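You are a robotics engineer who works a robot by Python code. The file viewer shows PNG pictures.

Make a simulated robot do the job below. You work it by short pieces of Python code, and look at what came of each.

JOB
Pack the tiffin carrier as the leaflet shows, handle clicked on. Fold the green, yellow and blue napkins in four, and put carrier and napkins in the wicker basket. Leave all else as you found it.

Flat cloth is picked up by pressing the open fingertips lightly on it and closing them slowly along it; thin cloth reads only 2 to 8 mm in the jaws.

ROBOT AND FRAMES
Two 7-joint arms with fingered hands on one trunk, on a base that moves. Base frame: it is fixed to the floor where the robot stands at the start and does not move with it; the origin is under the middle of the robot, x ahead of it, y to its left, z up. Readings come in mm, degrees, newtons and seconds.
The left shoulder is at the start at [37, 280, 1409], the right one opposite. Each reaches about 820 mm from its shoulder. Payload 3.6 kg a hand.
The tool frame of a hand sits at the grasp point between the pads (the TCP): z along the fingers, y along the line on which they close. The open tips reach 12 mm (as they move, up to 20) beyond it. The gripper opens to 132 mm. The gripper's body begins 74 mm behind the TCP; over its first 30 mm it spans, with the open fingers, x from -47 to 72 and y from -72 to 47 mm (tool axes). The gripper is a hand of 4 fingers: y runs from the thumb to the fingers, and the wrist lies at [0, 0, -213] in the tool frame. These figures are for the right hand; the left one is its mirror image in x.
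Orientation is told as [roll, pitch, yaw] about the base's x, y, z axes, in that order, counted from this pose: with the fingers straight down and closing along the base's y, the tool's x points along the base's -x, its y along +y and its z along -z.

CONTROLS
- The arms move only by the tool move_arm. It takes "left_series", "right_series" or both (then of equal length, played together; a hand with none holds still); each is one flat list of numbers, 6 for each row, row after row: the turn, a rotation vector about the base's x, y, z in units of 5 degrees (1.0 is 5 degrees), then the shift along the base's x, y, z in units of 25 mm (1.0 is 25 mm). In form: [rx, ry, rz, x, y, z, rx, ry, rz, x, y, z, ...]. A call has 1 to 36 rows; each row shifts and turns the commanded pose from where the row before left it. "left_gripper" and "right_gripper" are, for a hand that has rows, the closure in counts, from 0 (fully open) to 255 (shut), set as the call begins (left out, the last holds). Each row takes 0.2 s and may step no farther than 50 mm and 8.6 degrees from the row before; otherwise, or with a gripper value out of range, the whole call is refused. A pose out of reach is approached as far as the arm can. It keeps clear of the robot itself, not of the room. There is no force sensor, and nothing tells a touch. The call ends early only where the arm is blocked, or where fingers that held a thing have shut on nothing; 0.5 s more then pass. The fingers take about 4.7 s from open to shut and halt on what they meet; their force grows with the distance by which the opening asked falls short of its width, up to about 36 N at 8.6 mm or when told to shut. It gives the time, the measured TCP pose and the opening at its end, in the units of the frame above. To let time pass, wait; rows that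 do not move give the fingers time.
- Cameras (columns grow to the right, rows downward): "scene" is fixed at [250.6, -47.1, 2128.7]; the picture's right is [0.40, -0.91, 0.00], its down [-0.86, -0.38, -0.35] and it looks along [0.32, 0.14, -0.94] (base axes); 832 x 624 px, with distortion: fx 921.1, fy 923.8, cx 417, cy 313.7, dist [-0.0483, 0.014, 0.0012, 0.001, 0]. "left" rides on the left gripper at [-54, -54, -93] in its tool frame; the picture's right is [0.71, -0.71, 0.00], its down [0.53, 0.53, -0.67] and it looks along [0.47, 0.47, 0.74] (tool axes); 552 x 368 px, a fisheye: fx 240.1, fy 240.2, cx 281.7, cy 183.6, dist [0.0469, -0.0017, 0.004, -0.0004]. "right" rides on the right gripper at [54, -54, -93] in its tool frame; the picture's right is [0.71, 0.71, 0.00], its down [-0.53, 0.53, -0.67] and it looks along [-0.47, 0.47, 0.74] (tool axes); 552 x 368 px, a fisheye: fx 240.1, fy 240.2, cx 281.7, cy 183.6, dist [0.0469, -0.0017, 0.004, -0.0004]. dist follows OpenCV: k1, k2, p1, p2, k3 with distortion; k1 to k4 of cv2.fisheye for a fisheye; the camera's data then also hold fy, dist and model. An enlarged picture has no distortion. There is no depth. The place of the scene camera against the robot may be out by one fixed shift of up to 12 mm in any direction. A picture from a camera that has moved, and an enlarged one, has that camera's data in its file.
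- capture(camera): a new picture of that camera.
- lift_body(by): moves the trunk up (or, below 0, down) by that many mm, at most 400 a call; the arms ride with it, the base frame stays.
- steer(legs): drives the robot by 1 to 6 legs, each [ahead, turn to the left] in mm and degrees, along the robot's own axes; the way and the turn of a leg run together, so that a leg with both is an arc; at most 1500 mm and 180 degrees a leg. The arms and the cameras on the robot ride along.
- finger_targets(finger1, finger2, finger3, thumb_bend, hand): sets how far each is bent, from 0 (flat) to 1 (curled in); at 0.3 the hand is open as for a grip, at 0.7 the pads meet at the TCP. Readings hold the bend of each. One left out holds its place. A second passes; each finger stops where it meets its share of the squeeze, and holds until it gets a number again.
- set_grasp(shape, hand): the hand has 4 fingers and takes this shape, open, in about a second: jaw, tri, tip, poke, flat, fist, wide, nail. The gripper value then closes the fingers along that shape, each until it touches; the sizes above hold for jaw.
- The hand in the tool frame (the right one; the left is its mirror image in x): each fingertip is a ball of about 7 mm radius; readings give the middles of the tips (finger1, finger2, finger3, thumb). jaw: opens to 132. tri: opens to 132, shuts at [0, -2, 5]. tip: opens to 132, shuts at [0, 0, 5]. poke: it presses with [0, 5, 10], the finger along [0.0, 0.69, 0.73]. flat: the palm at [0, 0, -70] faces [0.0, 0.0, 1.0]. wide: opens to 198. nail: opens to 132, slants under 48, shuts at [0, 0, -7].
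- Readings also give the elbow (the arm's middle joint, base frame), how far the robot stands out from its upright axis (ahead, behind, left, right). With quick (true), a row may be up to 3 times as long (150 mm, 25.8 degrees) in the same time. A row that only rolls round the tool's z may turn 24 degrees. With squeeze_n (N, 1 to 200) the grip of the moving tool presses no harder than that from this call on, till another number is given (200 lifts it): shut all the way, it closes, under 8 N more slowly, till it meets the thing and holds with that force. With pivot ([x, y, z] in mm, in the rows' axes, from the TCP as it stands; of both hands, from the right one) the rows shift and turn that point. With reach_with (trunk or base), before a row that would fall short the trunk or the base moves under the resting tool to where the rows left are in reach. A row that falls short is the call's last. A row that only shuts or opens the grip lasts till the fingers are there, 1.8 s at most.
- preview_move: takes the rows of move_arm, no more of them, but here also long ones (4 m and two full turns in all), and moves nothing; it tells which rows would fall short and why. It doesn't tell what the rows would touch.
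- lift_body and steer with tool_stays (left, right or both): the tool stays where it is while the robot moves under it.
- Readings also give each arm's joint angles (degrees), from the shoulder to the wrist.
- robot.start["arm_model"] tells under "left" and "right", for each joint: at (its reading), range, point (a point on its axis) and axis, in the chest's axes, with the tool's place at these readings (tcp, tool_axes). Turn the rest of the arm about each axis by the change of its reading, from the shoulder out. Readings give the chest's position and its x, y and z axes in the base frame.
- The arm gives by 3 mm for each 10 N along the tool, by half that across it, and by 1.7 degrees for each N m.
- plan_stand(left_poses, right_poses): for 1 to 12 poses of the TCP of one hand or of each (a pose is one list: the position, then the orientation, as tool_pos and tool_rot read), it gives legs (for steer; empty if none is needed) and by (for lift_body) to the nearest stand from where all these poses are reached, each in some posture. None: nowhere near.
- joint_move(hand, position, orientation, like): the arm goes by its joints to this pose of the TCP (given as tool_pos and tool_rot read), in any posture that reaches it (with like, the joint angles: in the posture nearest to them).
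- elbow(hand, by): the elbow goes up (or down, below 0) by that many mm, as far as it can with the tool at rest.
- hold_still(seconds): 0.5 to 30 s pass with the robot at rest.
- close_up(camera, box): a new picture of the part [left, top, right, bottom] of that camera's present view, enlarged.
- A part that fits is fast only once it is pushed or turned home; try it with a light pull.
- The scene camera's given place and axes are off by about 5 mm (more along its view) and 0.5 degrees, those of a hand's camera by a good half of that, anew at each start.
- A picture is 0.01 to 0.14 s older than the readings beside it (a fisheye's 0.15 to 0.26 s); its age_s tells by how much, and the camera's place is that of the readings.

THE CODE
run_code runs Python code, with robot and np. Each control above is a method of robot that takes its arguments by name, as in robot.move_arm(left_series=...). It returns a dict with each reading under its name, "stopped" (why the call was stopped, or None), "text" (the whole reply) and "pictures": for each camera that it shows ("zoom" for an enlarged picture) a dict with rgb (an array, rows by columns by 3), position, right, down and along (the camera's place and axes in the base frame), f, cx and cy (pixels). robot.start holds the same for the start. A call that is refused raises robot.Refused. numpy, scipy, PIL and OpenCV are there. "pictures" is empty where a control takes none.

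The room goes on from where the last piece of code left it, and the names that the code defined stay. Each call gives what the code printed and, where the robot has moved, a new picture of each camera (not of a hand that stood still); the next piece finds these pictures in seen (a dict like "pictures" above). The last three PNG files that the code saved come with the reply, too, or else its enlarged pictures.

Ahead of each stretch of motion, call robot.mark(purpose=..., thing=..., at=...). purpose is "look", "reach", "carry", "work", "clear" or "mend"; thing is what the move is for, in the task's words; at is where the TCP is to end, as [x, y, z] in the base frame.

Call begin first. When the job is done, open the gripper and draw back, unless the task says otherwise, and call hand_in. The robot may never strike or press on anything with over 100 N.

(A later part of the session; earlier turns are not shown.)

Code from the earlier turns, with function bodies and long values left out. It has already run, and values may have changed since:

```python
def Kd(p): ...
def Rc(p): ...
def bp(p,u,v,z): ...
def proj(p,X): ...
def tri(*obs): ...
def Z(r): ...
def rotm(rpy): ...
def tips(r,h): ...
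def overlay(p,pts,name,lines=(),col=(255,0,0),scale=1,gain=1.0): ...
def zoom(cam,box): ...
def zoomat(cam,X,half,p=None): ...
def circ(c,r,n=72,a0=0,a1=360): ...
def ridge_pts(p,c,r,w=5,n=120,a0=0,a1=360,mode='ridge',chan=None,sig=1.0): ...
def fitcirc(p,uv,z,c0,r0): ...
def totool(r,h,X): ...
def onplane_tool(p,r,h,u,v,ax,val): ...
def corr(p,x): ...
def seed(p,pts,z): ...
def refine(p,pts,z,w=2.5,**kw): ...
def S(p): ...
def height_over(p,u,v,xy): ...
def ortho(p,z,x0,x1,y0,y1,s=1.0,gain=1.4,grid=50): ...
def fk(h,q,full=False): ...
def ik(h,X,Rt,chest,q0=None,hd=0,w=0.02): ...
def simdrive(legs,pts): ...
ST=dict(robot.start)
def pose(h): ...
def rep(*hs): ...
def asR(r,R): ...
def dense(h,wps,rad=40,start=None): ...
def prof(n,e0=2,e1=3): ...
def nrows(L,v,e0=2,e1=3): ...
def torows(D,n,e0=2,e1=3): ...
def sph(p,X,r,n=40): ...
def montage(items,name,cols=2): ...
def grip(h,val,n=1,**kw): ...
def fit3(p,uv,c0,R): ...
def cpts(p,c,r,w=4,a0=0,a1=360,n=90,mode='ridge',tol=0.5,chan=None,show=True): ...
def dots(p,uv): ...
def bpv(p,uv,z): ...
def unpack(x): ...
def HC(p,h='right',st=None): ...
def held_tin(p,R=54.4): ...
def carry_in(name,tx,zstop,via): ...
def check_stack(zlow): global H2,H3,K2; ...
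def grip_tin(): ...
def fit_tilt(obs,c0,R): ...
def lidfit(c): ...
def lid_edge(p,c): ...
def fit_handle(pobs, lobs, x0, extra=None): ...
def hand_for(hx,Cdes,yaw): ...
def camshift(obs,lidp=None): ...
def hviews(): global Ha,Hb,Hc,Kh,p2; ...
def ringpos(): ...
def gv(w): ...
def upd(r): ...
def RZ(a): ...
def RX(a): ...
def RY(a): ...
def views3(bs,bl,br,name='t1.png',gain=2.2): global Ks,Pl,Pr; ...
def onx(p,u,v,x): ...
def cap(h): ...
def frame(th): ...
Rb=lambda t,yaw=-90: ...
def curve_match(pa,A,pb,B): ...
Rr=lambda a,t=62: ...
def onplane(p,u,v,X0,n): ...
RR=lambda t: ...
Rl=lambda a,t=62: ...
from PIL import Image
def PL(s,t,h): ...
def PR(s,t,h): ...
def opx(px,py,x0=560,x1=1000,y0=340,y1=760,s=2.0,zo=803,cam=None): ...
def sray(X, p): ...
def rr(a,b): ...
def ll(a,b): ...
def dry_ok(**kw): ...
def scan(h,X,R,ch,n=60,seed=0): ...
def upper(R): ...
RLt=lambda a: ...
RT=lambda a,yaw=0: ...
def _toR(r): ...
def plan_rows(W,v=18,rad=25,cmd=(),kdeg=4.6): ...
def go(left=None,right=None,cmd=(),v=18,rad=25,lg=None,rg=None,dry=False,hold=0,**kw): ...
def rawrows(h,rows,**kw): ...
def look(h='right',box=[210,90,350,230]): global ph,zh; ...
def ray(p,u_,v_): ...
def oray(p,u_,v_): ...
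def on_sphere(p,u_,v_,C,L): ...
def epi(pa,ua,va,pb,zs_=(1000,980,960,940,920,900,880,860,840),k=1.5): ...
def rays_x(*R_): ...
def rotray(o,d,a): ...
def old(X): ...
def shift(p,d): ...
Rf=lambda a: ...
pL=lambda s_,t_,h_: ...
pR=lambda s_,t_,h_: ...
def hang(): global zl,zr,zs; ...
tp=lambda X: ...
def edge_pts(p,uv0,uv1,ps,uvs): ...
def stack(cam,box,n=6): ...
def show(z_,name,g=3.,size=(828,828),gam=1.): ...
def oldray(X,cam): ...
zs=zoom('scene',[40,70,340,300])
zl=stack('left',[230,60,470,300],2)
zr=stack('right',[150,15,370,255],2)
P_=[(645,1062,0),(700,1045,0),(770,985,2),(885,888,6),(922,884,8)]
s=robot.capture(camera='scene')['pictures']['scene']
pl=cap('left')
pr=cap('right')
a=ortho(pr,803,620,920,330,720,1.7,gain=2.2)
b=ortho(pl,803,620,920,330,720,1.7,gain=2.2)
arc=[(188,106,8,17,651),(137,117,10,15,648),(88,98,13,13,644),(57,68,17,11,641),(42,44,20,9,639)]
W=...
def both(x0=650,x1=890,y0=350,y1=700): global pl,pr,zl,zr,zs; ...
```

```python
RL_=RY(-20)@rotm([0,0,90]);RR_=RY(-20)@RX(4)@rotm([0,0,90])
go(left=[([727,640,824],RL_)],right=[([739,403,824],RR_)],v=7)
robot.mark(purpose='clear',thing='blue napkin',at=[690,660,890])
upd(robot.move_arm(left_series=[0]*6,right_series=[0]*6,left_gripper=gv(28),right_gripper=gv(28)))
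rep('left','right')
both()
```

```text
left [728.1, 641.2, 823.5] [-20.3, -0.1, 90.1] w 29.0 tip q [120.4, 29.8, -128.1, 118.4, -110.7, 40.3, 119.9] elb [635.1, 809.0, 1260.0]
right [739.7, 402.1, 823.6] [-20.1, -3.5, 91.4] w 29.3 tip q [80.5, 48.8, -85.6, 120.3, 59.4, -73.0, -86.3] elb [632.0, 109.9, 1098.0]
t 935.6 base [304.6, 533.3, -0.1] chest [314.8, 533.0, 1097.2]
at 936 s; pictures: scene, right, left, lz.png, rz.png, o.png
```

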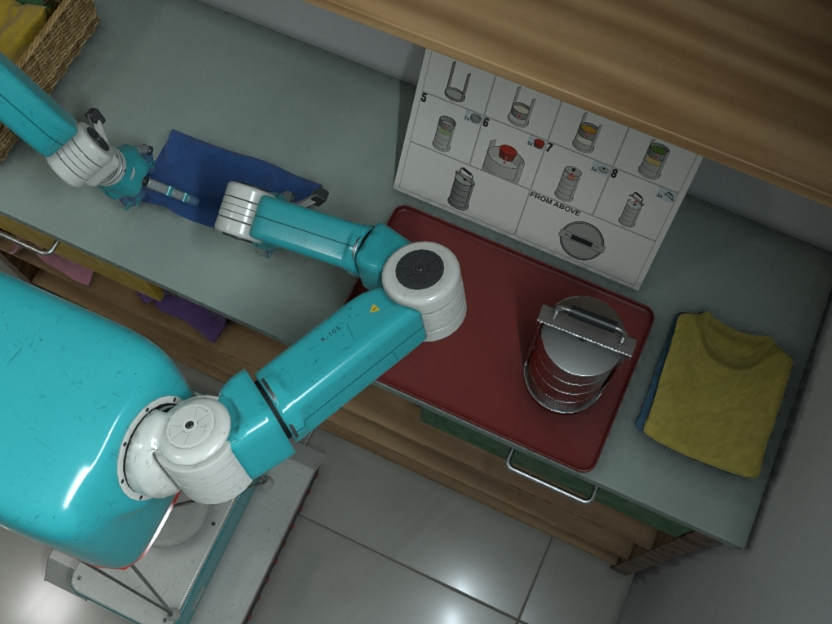

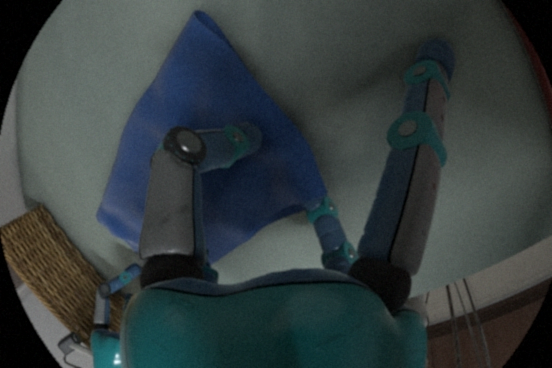

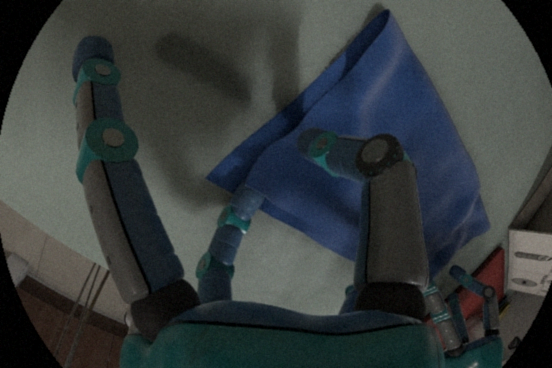

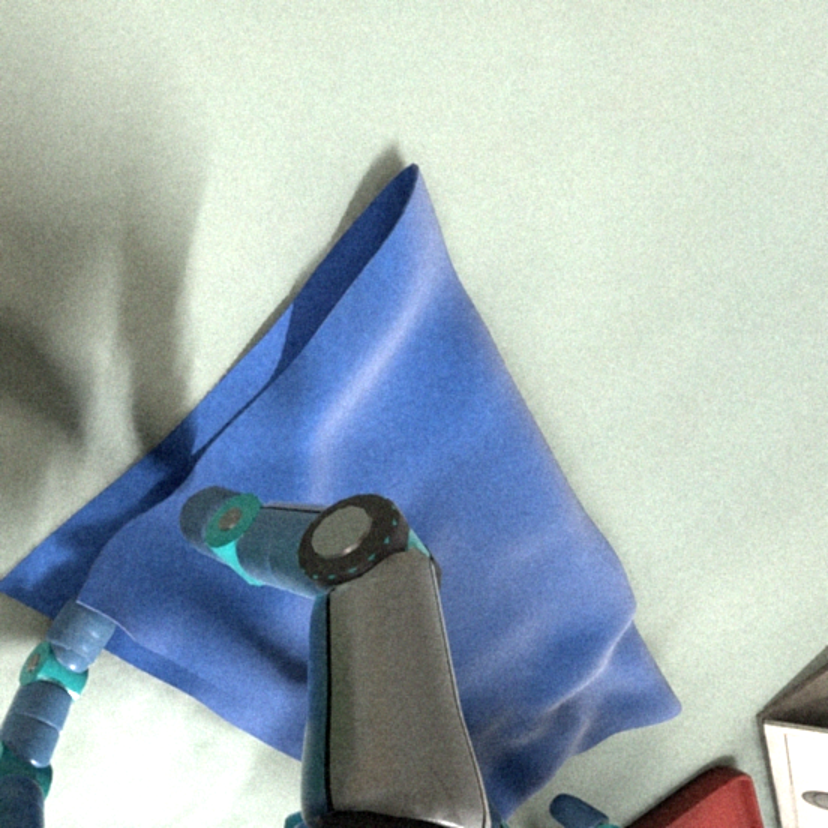

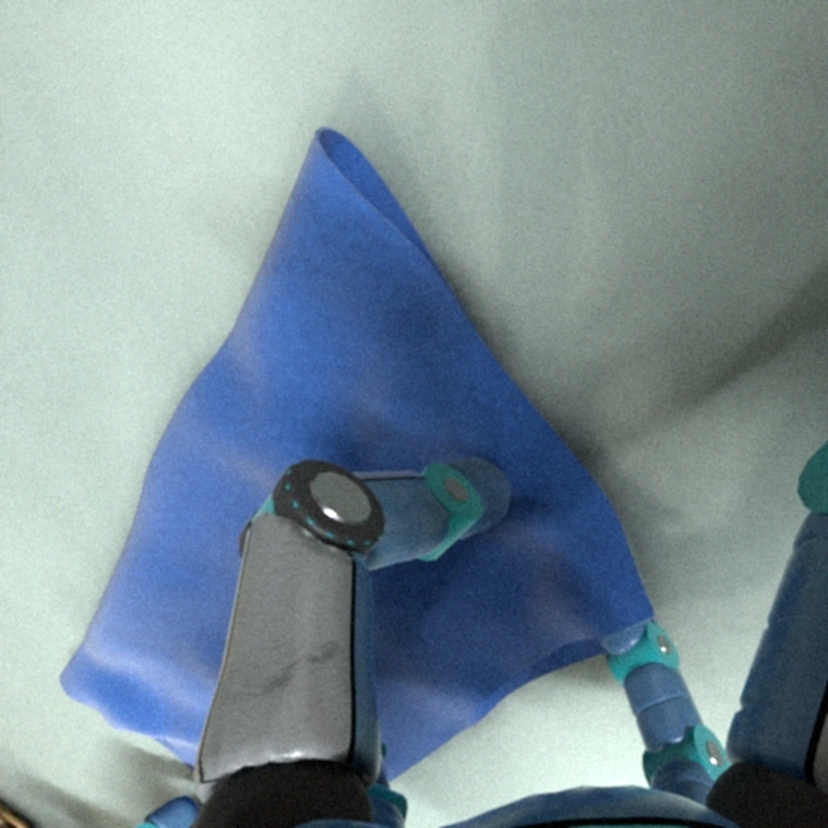

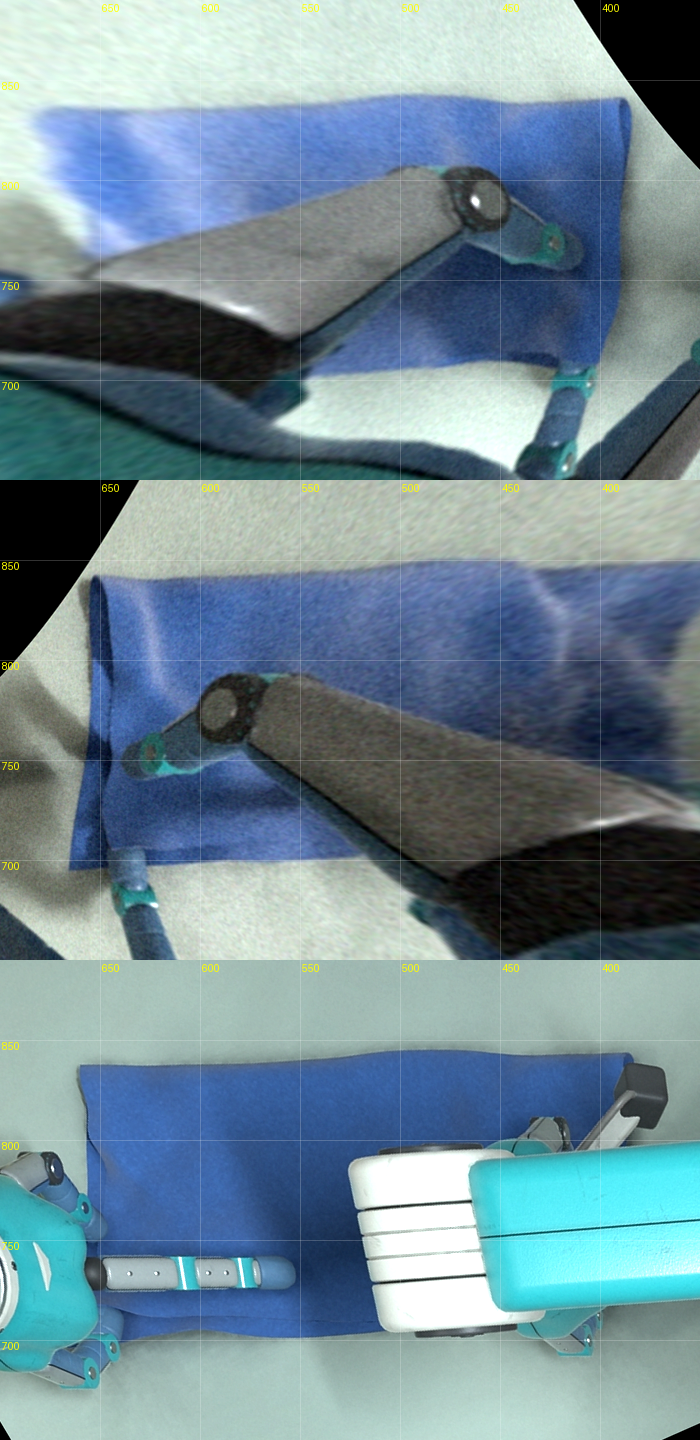

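```python
W=dict(left=[([706,637,824],RL_),([702,642,850],RY(-17)@rotm([0,0,90])),([712,672,895],RY(-8)@rotm([0,0,90]))],
       right=[([717,400,824],RR_),([712,396,850],RY(-17)@rotm([0,0,90])),([720,372,895],RY(-8)@rotm([0,0,80]))],v=12,rad=10,hold=1)
if dry_ok(**W): go(**W)
rep('left','right')
both()
```

```text
every row is in reach
left fingertips at the last pose, as now bent (base frame): [[710.0, 768.0, 904.0], [692.0, 672.0, 888.0], [711.0, 577.0, 903.0], [734.0, 672.0, 893.0]]
right fingertips at the last pose, as now bent (base frame): [[703.0, 282.0, 898.0], [700.0, 376.0, 887.0], [735.0, 463.0, 902.0], [741.0, 368.0, 893.0]] 13

left [712.0, 671.9, 894.8] [-7.8, 0.2, 90.0] w 28.6 tip q [126.0, 44.0, -124.0, 118.6, -76.2, 43.9, 83.7] elb [604.1, 873.9, 1301.0]
right [720.3, 371.9, 895.3] [-7.6, -1.3, 80.1] w 29.3 tip q [86.9, 54.8, -77.9, 119.0, 84.8, -81.7, -87.1] elb [620.9, 93.0, 1143.0]
t 938.9 base [304.6, 533.3, -0.1] chest [314.8, 533.2, 1097.3]
at 939 s; pictures: scene, right, left, lz.png, rz.png, o.png
```

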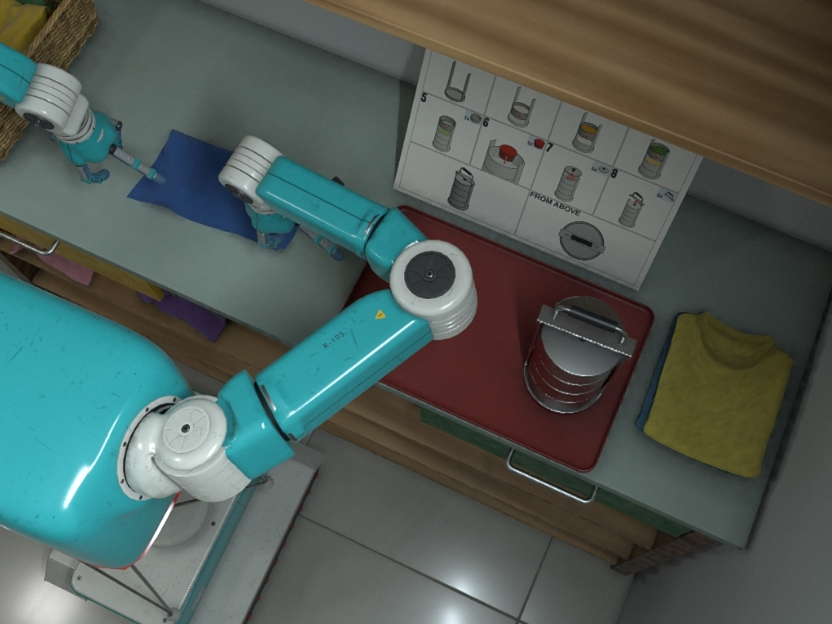

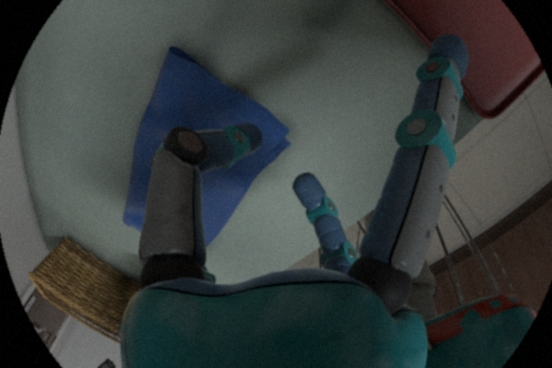

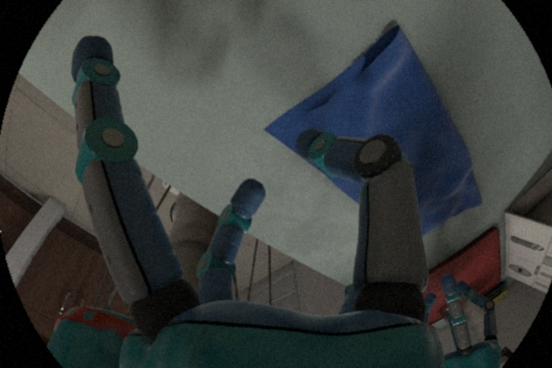

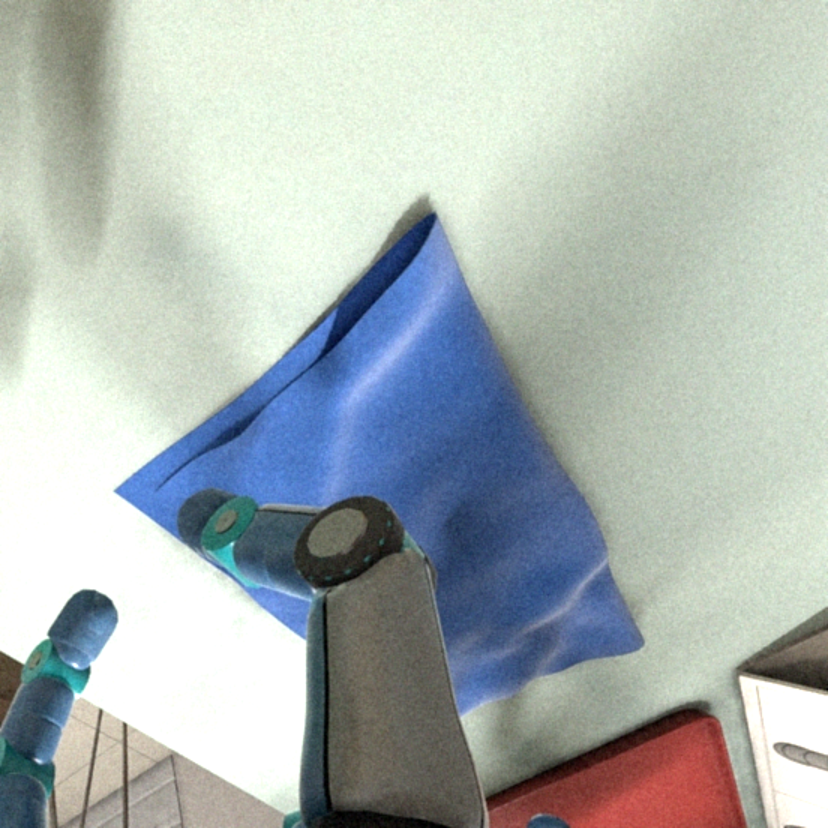

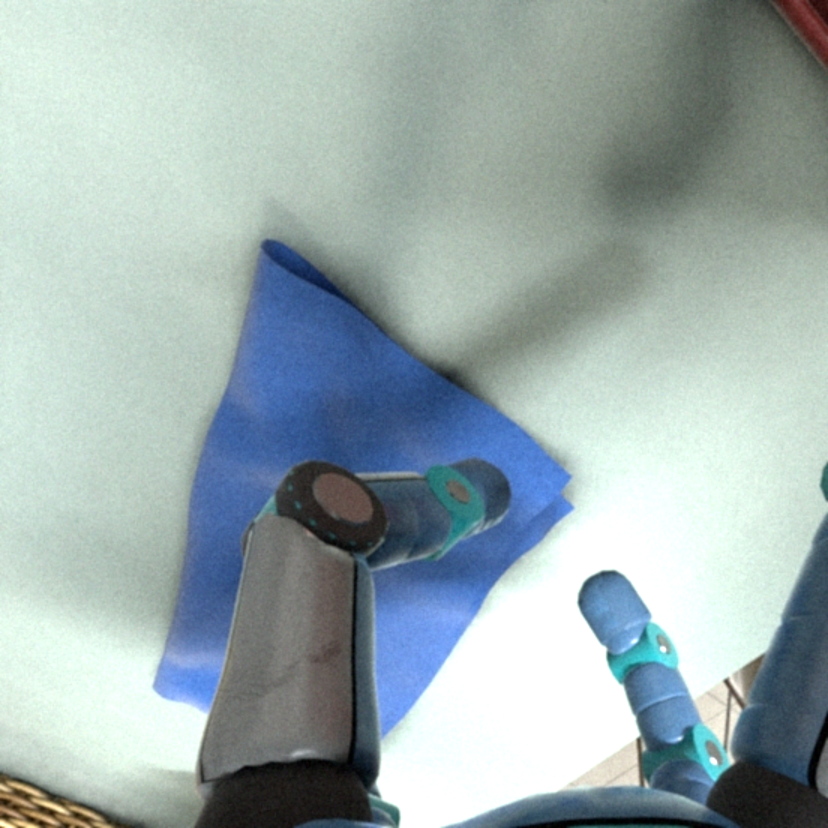

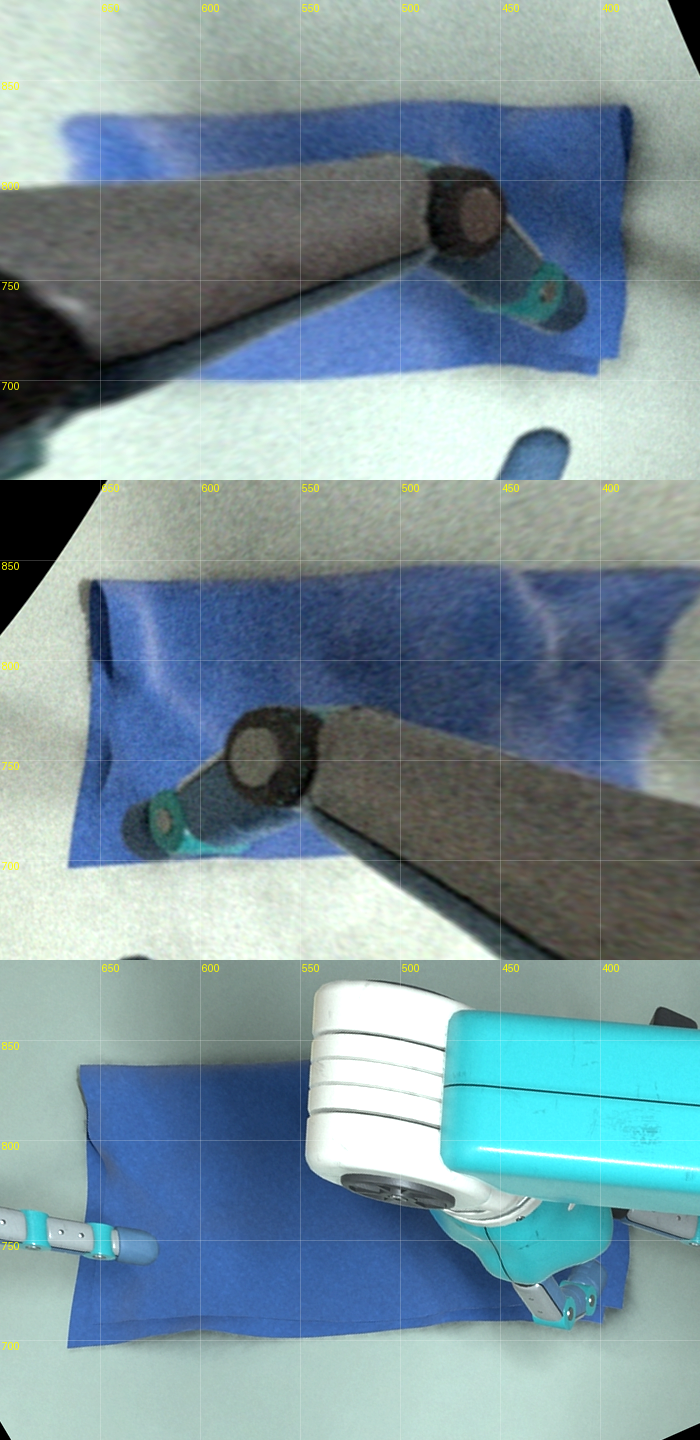

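```python
import inspect
rep('left','right')
```

```text
left [712.0, 671.9, 894.8] [-7.8, 0.2, 90.0] w 28.6 tip q [126.0, 44.0, -124.0, 118.6, -76.2, 43.9, 83.7] elb [604.1, 873.9, 1301.0]
right [720.3, 371.9, 895.3] [-7.6, -1.3, 80.1] w 29.3 tip q [86.9, 54.8, -77.9, 119.0, 84.8, -81.7, -87.1] elb [620.9, 93.0, 1143.0]
t 938.9 base [304.6, 533.3, -0.1] chest [314.8, 533.2, 1097.3]
at 939 s; pictures: none, as the robot has not moved
```

```python
ps=cap('scene');Image.fromarray(np.clip(ps['rgb']*1.2,0,255).astype('uint8')).save('s.png')
both()
Image.open('s.png').save('s.png')
```

```text
Traceback (most recent call last):
  File "code375", line 2, in <module>
    ps=cap('scene');Image.fromarray(np.clip(ps['rgb']*1.2,0,255).astype('uint8')).save('s.png')
  File "code102", line 1, in cap
    def cap(h): return HC(robot.capture(camera=h)['pictures'][h],h)
                       ~~^^^^^^^^^^^^^^^^^^^^^^^^^^^^^^^^^^^^^^^^^^
  File "code29", line 3, in HC
    Rm=rotm((st or ST)[h+'_tool_rot']); mm=MR if h=='right' else ML
            ~~~~~~~~~~^^^^^^^^^^^^^^^
KeyError: 'scene_tool_rot'
at 939 s; pictures: none, as the robot has not moved
```

```python
both()
ps=robot.capture(camera='scene')['pictures']['scene'];Image.fromarray(np.clip(ps['rgb']*1.2,0,255).astype('uint8')).save('s.png')
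Image.fromarray(np.clip(np.hstack([pl['rgb'],pr['rgb']])*1.6,0,255).astype('uint8')).resize((1656,552)).save('hh.png')
Image.open('o.png').save('o2.png')
```

```text
at 939 s; pictures: s.png, hh.png, o2.png
```

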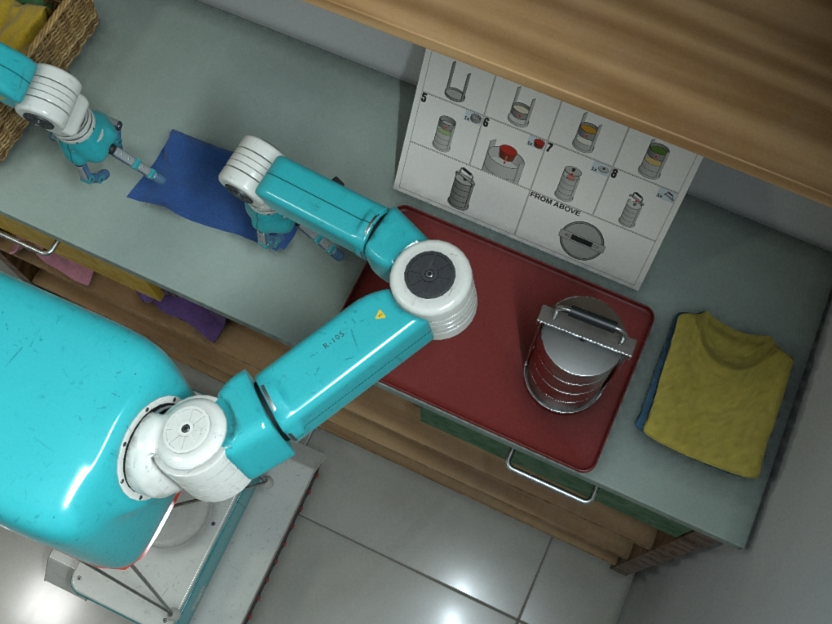

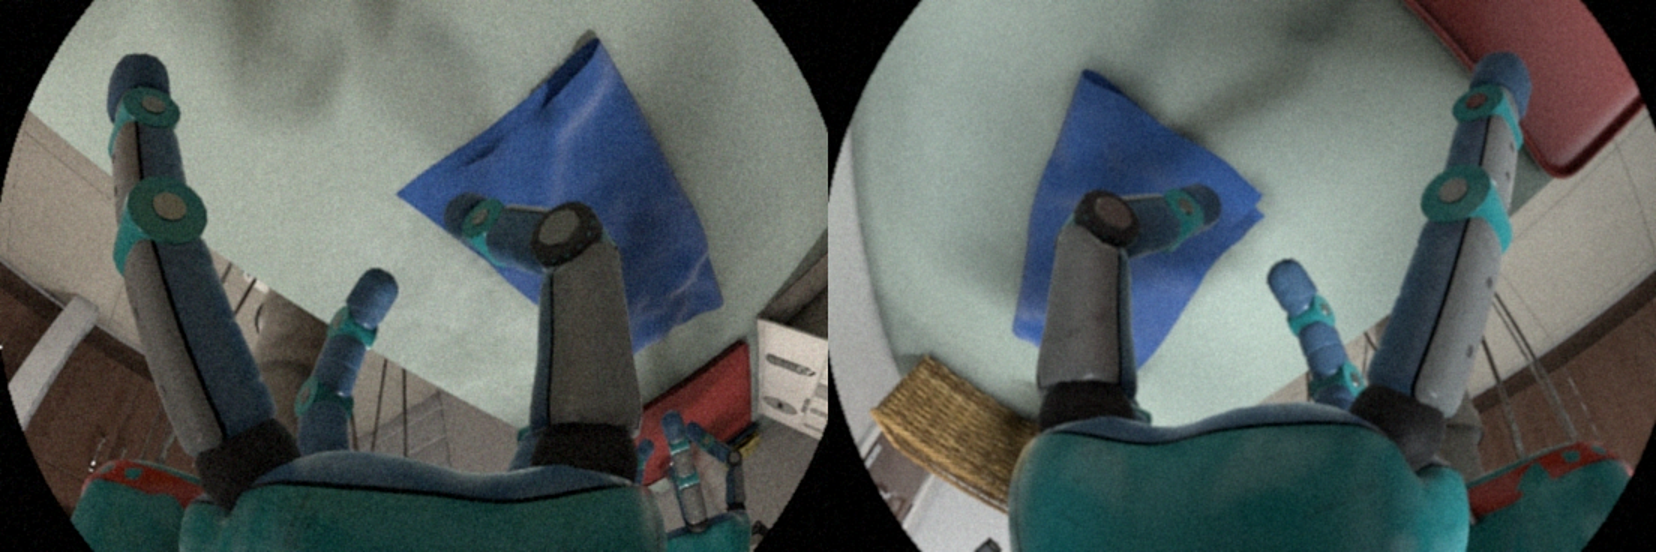

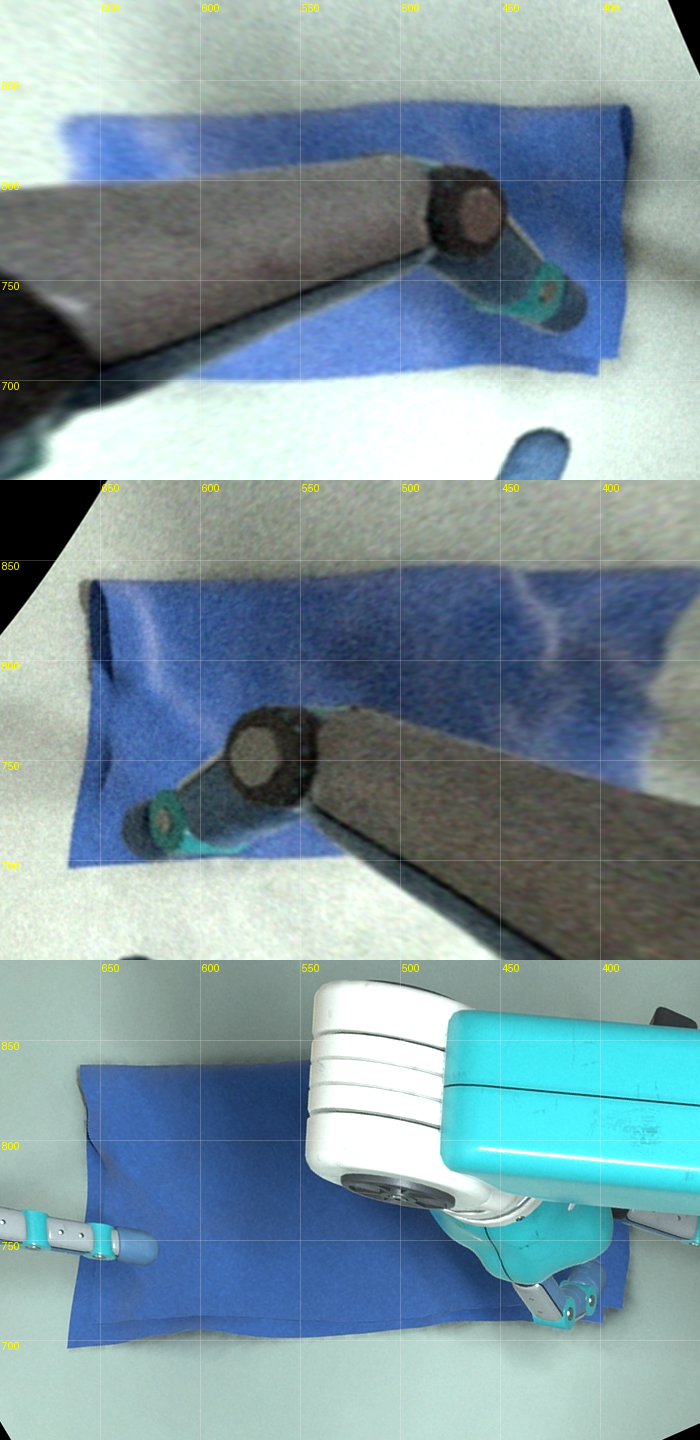

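```python
kw=dict(left=[((715,760,960),None),((715,815,990),None)],right=[((745,490,895),RT(0,40)),((765,608,848),RT(-2.5,0))],v=24,rad=40)
if dry_ok(**kw):
    robot.mark(purpose='reach',thing='blue napkin',at=[765,608,848])
    go(**kw)
    upd(robot.finger_targets(thumb_bend=0.695,hand='right'))
    upd(robot.finger_targets(finger2=0.465,hand='right'))
    rep();print(tips(ST,'right').round(1))
    pr=cap('right');pl=cap('left')
    zr=stack('right',[140,20,400,280],3);show(zr,'rz.png',2.4)
    Image.fromarray(np.clip(np.hstack([pl['rgb'],pr['rgb']])*1.6,0,255).astype('uint8')).resize((1656,552)).save('hh.png')
    ortho(pr,803,670,870,540,720,4.0,gain=2.2,grid=20).save('o.png')
```

```text
every row is in reach
left fingertips at the last pose, as now bent (base frame): [[714.0, 911.0, 999.0], [695.0, 815.0, 983.0], [714.0, 720.0, 998.0], [737.0, 815.0, 989.0]]
right fingertips at the last pose, as now bent (base frame): [[669.0, 609.0, 856.0], [764.0, 629.0, 842.0], [859.0, 609.0, 857.0], [764.0, 587.0, 844.0]] 18

left [715.6, 814.9, 990.1] [-7.9, 0.1, 90.0] w 28.6 tip q [130.7, 76.9, -121.9, 121.9, -70.5, 63.5, 57.0] elb [504.3, 1020.0, 1298.0]
right [764.3, 608.3, 848.3] [-2.6, -0.1, -0.3] w 81.4 fingers q [94.3, 5.3, -80.7, 60.5, 91.0, -84.5, -16.4] elb [653.0, 352.9, 1102.1]
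t 945.0 base [304.6, 533.3, -0.1] chest [314.7, 533.1, 1097.7]
[[669.1 608.9 856. ]
 [764.5 653.3 842.4]
 [859.6 608.4 856.4]
 [764.  598.7 843. ]]
at 945 s; pictures: scene, right, left, rz.png, hh.png, o.png
```

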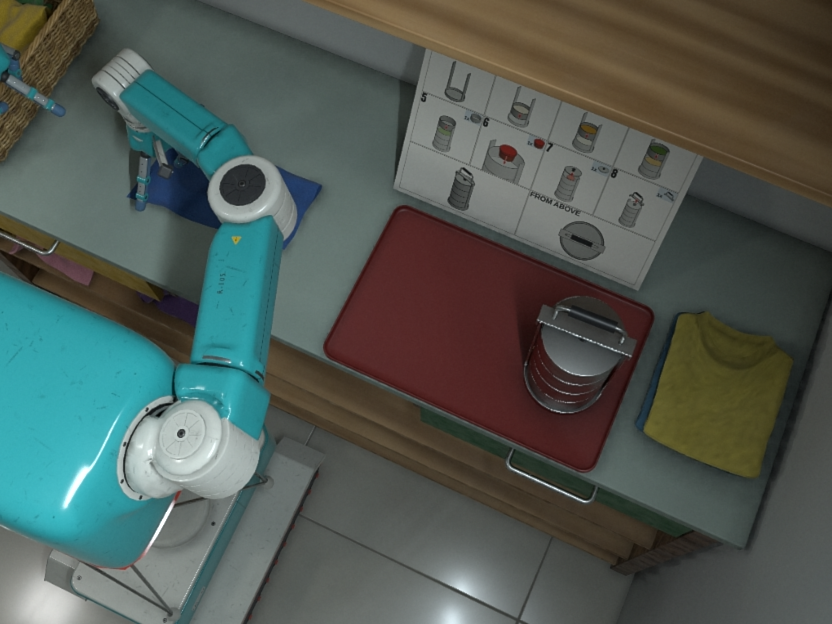

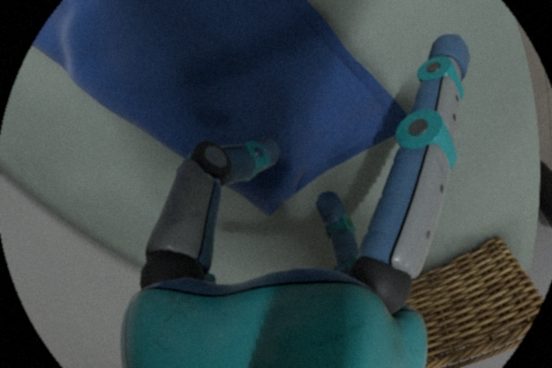

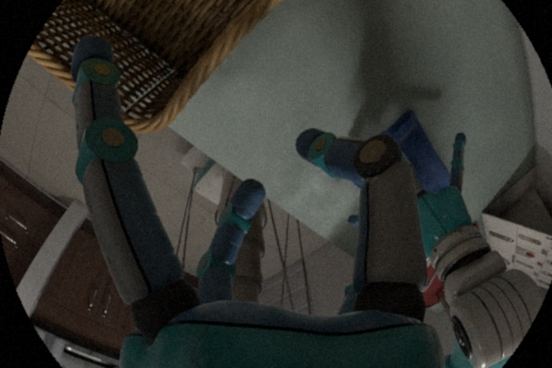

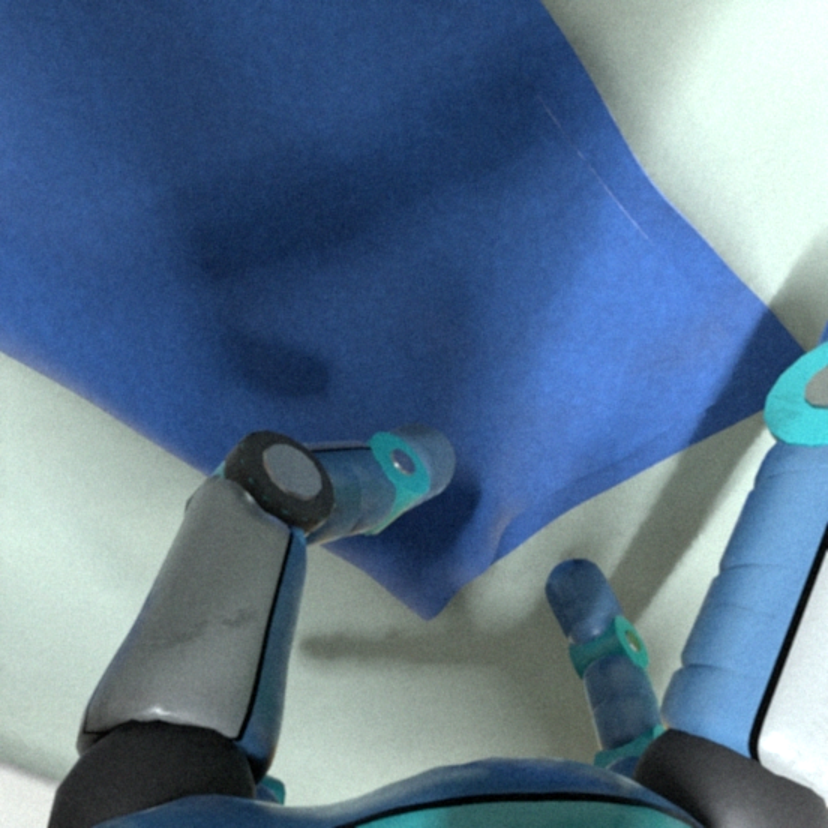

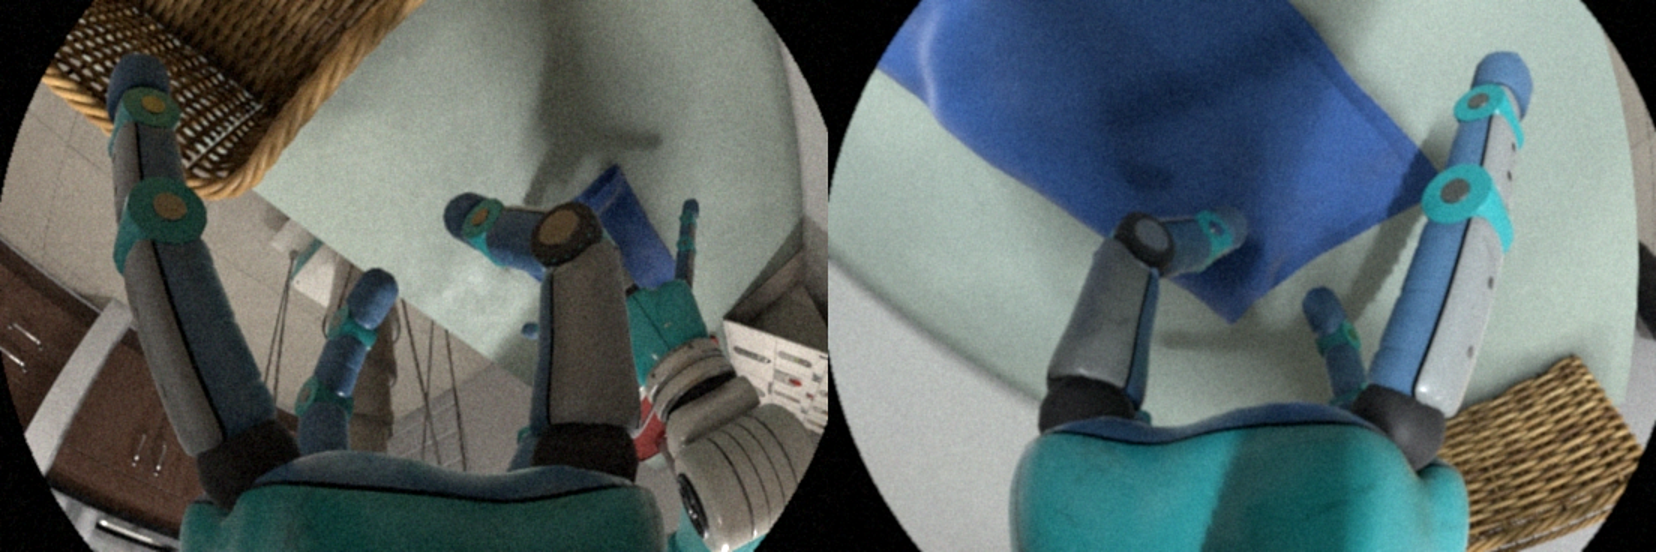

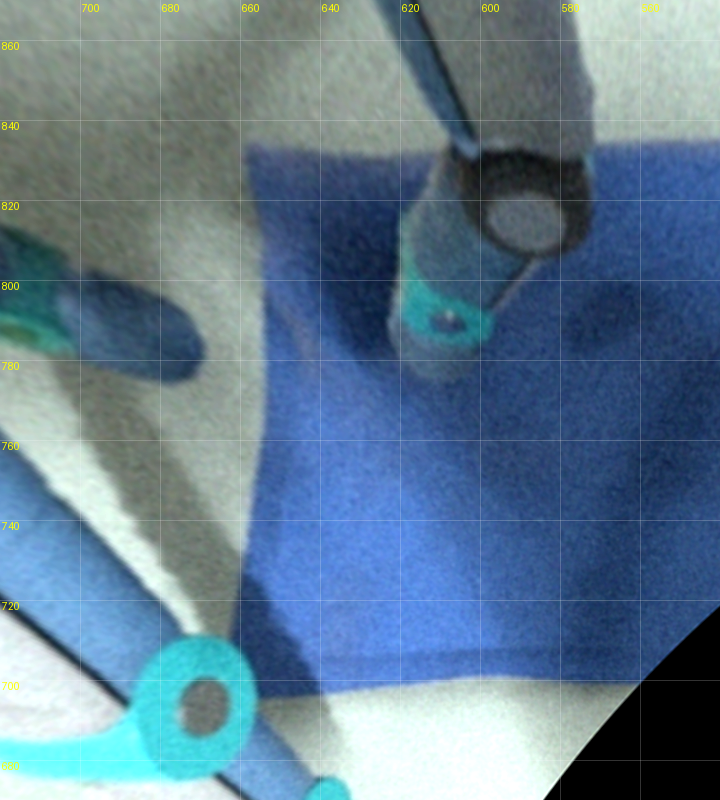

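```python
T=tips(ST,'right')
print('f2 cam',bp(zr,573/1.5,586/1.5,T[1][2]).round(1),'thumb cam',bp(zr,420/1.5,458/1.5,T[3][2]).round(1))
z2=stack('right',[280,130,400,220],4);show(z2,'rz.png',2.6)
ortho(z2,803,700,810,620,680,8.0,gain=2.4,grid=10).save('o.png')
```

```text
f2 cam [762.6 646.  842.4] thumb cam [762.  596.4 843. ]
at 945 s; pictures: rz.png, o.png
```

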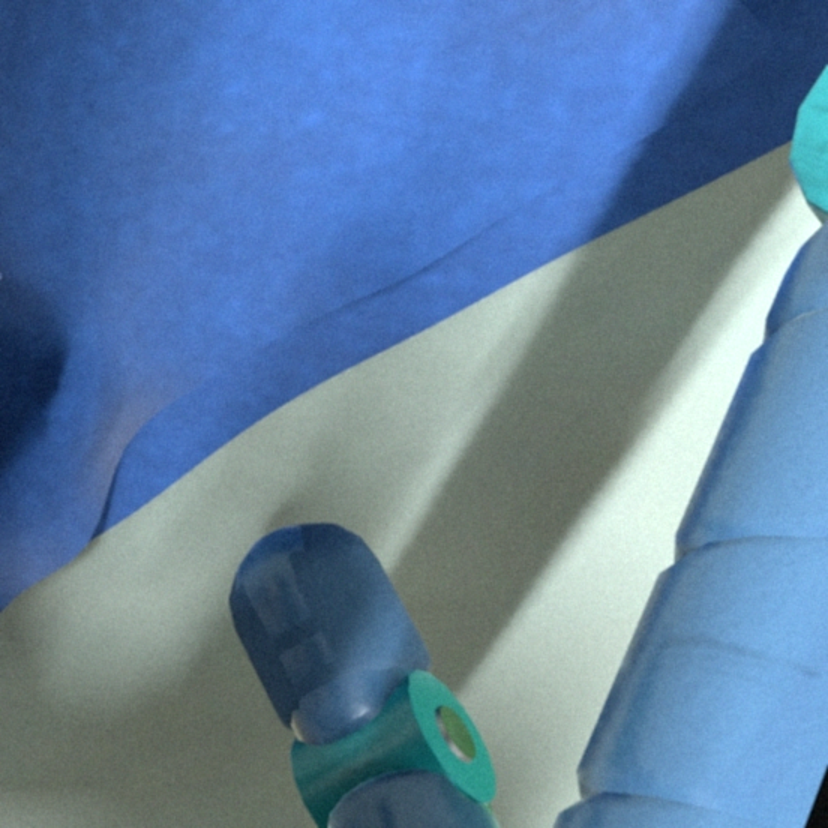

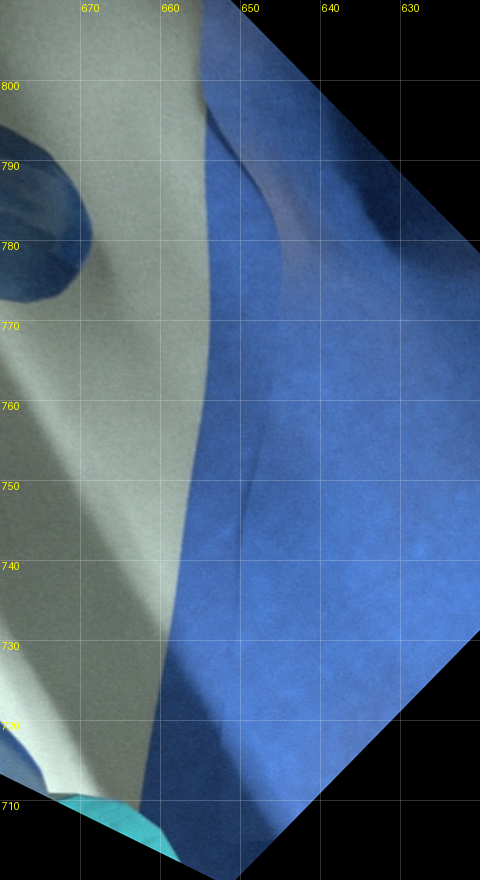

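```python
for uv in [(298,590),(305,600)]:
    print(bp(z2,uv[0]/1.5,uv[1]/1.5,T[1][2]).round(1))
print('told proj',proj(z2,T[1][None])*1.5, 'cam',np.round(z2['position'],1),'f',z2['f'])
d=np.linalg.norm(T[1]-z2['position']);print('dist',d,'ball px',7/d*z2['f']*1.5)
```

```text
[762.5 645.3 842.4]
[762.9 646.8 842.4]
told proj [[333.4 643.8]] cam [708.8 559.2 943.2] f 1012.3
dist 148.7543857182317 ball px 71.45436384063038
at 945 s; pictures: none, as the robot has not moved
```

```python
kw=dict(right=[((764.5,610.8,828),RT(-2.5,0)),((764.5,610.8,811),RT(-2.5,0))],v=8,rad=3)
if dry_ok(**kw):
    robot.mark(purpose='reach',thing='blue napkin',at=[764.5,610.8,811])
    go(**kw);rep('right');print(tips(ST,'right').round(1))
    z2=stack('right',[230,100,390,260],3);show(z2,'rz.png',2.6)
    pl=cap('left');zl=stack('left',[360,90,500,230],3);show(zl,'lz.png',2.8)
```

```text
every row is in reach
right fingertips at the last pose, as now bent (base frame): [[670.0, 611.0, 819.0], [764.0, 657.0, 804.0], [860.0, 612.0, 819.0], [765.0, 602.0, 806.0]] 7

right [764.4, 611.8, 814.5] [-2.0, -0.2, 0.2] w 81.8 fingers q [91.0, 3.1, -82.1, 57.8, 88.5, -81.6, -17.9] elb [649.1, 359.1, 1080.2]
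t 946.6 base [304.6, 533.3, -0.1] chest [314.2, 533.1, 1097.9]
[[669.2 612.1 823.8]
 [764.4 657.  809.3]
 [859.6 612.5 824.1]
 [764.2 602.2 809.1]]
at 947 s; pictures: scene, right, rz.png, lz.png
```

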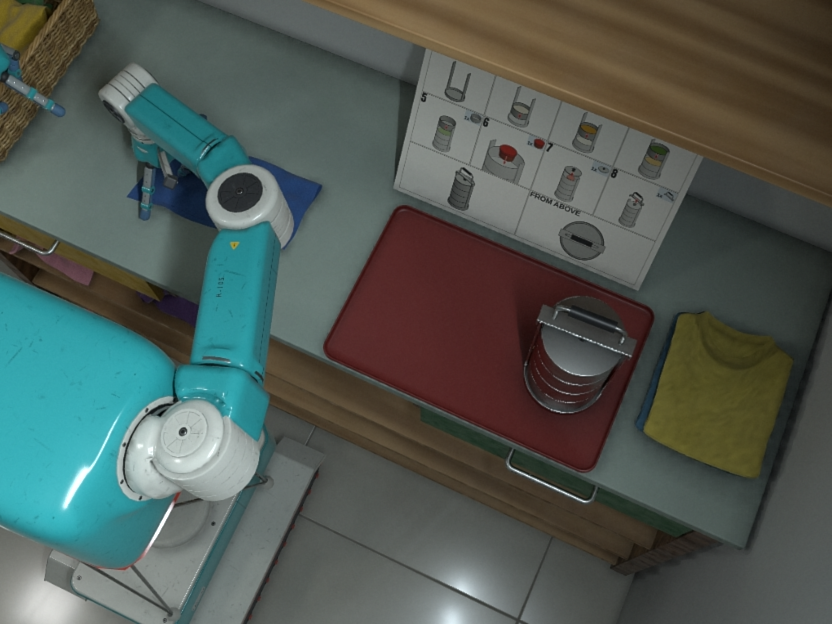

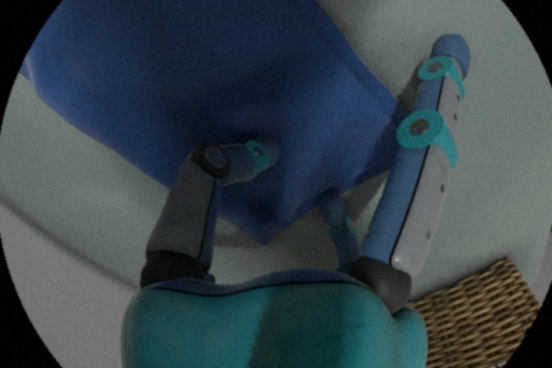

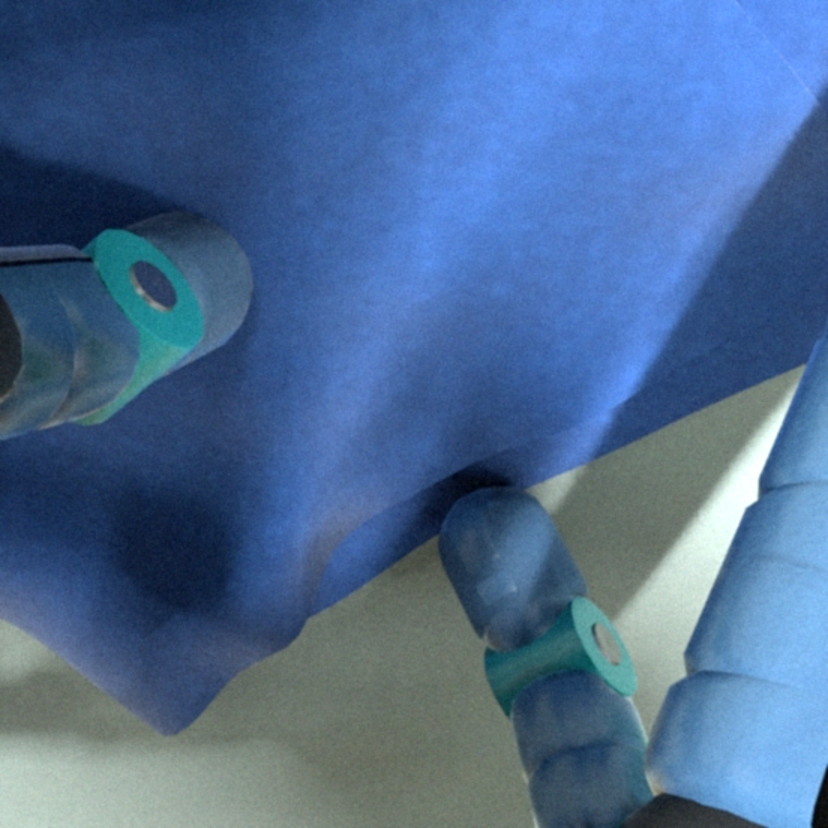

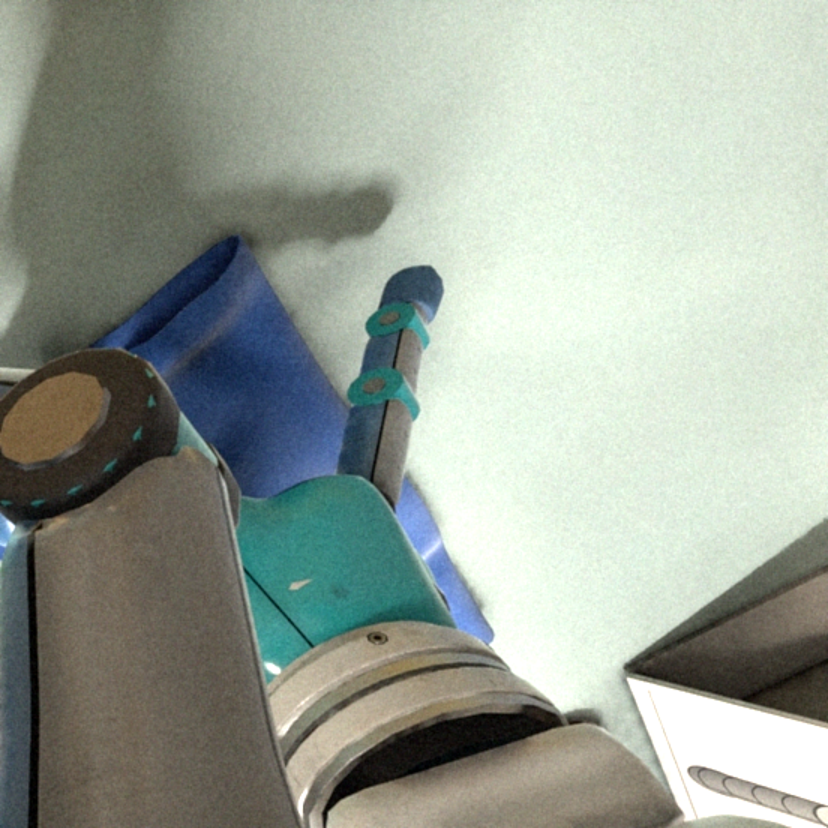

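```python
T=tips(ST,'right')
c=bp(z2,492/1.5,541/1.5,T[1][2]);print('ball',c.round(1))
for uv in [(420,553),(440,537),(530,487),(570,470)]:
    print('edge',bp(z2,uv[0]/1.5,uv[1]/1.5,802.3).round(1))
for uv in [(420,495),(450,475),(500,455)]:
    print('top edge',bp(z2,uv[0]/1.5,uv[1]/1.5,806).round(1))
print(proj(z2,np.array([c-[0,0,7]]))*1.5)
```

```text
ball [762.8 652.9 809.3]
edge [775.1 654.6 802.3]
edge [771.2 654.  802.3]
edge [757.  654.7 802.3]
edge [751.6 655.7 802.3]
top edge [766.1 643.2 806. ]
top edge [761.3 643.1 806. ]
top edge [754.8 644.6 806. ]
[[485.1 502.1]]
at 947 s; pictures: none, as the robot has not moved
```

```python
robot.mark(purpose='reach',thing='blue napkin',at=[764.5,611,812])
upd(robot.finger_targets(finger2=0.55,hand='right'));print(tips(ST,'right')[[1,3]].round(1),ST['right_tool_pos'])
za=stack('right',[210,80,390,260],2);show(za,'rz1.png',2.6)
upd(robot.finger_targets(finger2=0.63,hand='right'));print(tips(ST,'right')[[1,3]].round(1),ST['right_tool_pos'])
z2=stack('right',[210,80,390,260],2);show(z2,'rz.png',2.6)
```

```text
[[764.4 650.  807.8]
 [764.2 603.5 809.1]] [764.4, 613.1, 814.5]
[[764.1 632.2 809.3]
 [764.1 603.2 808.8]] [764.3, 612.8, 814.2]
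at 949 s; pictures: scene, rz1.png, rz.png
```

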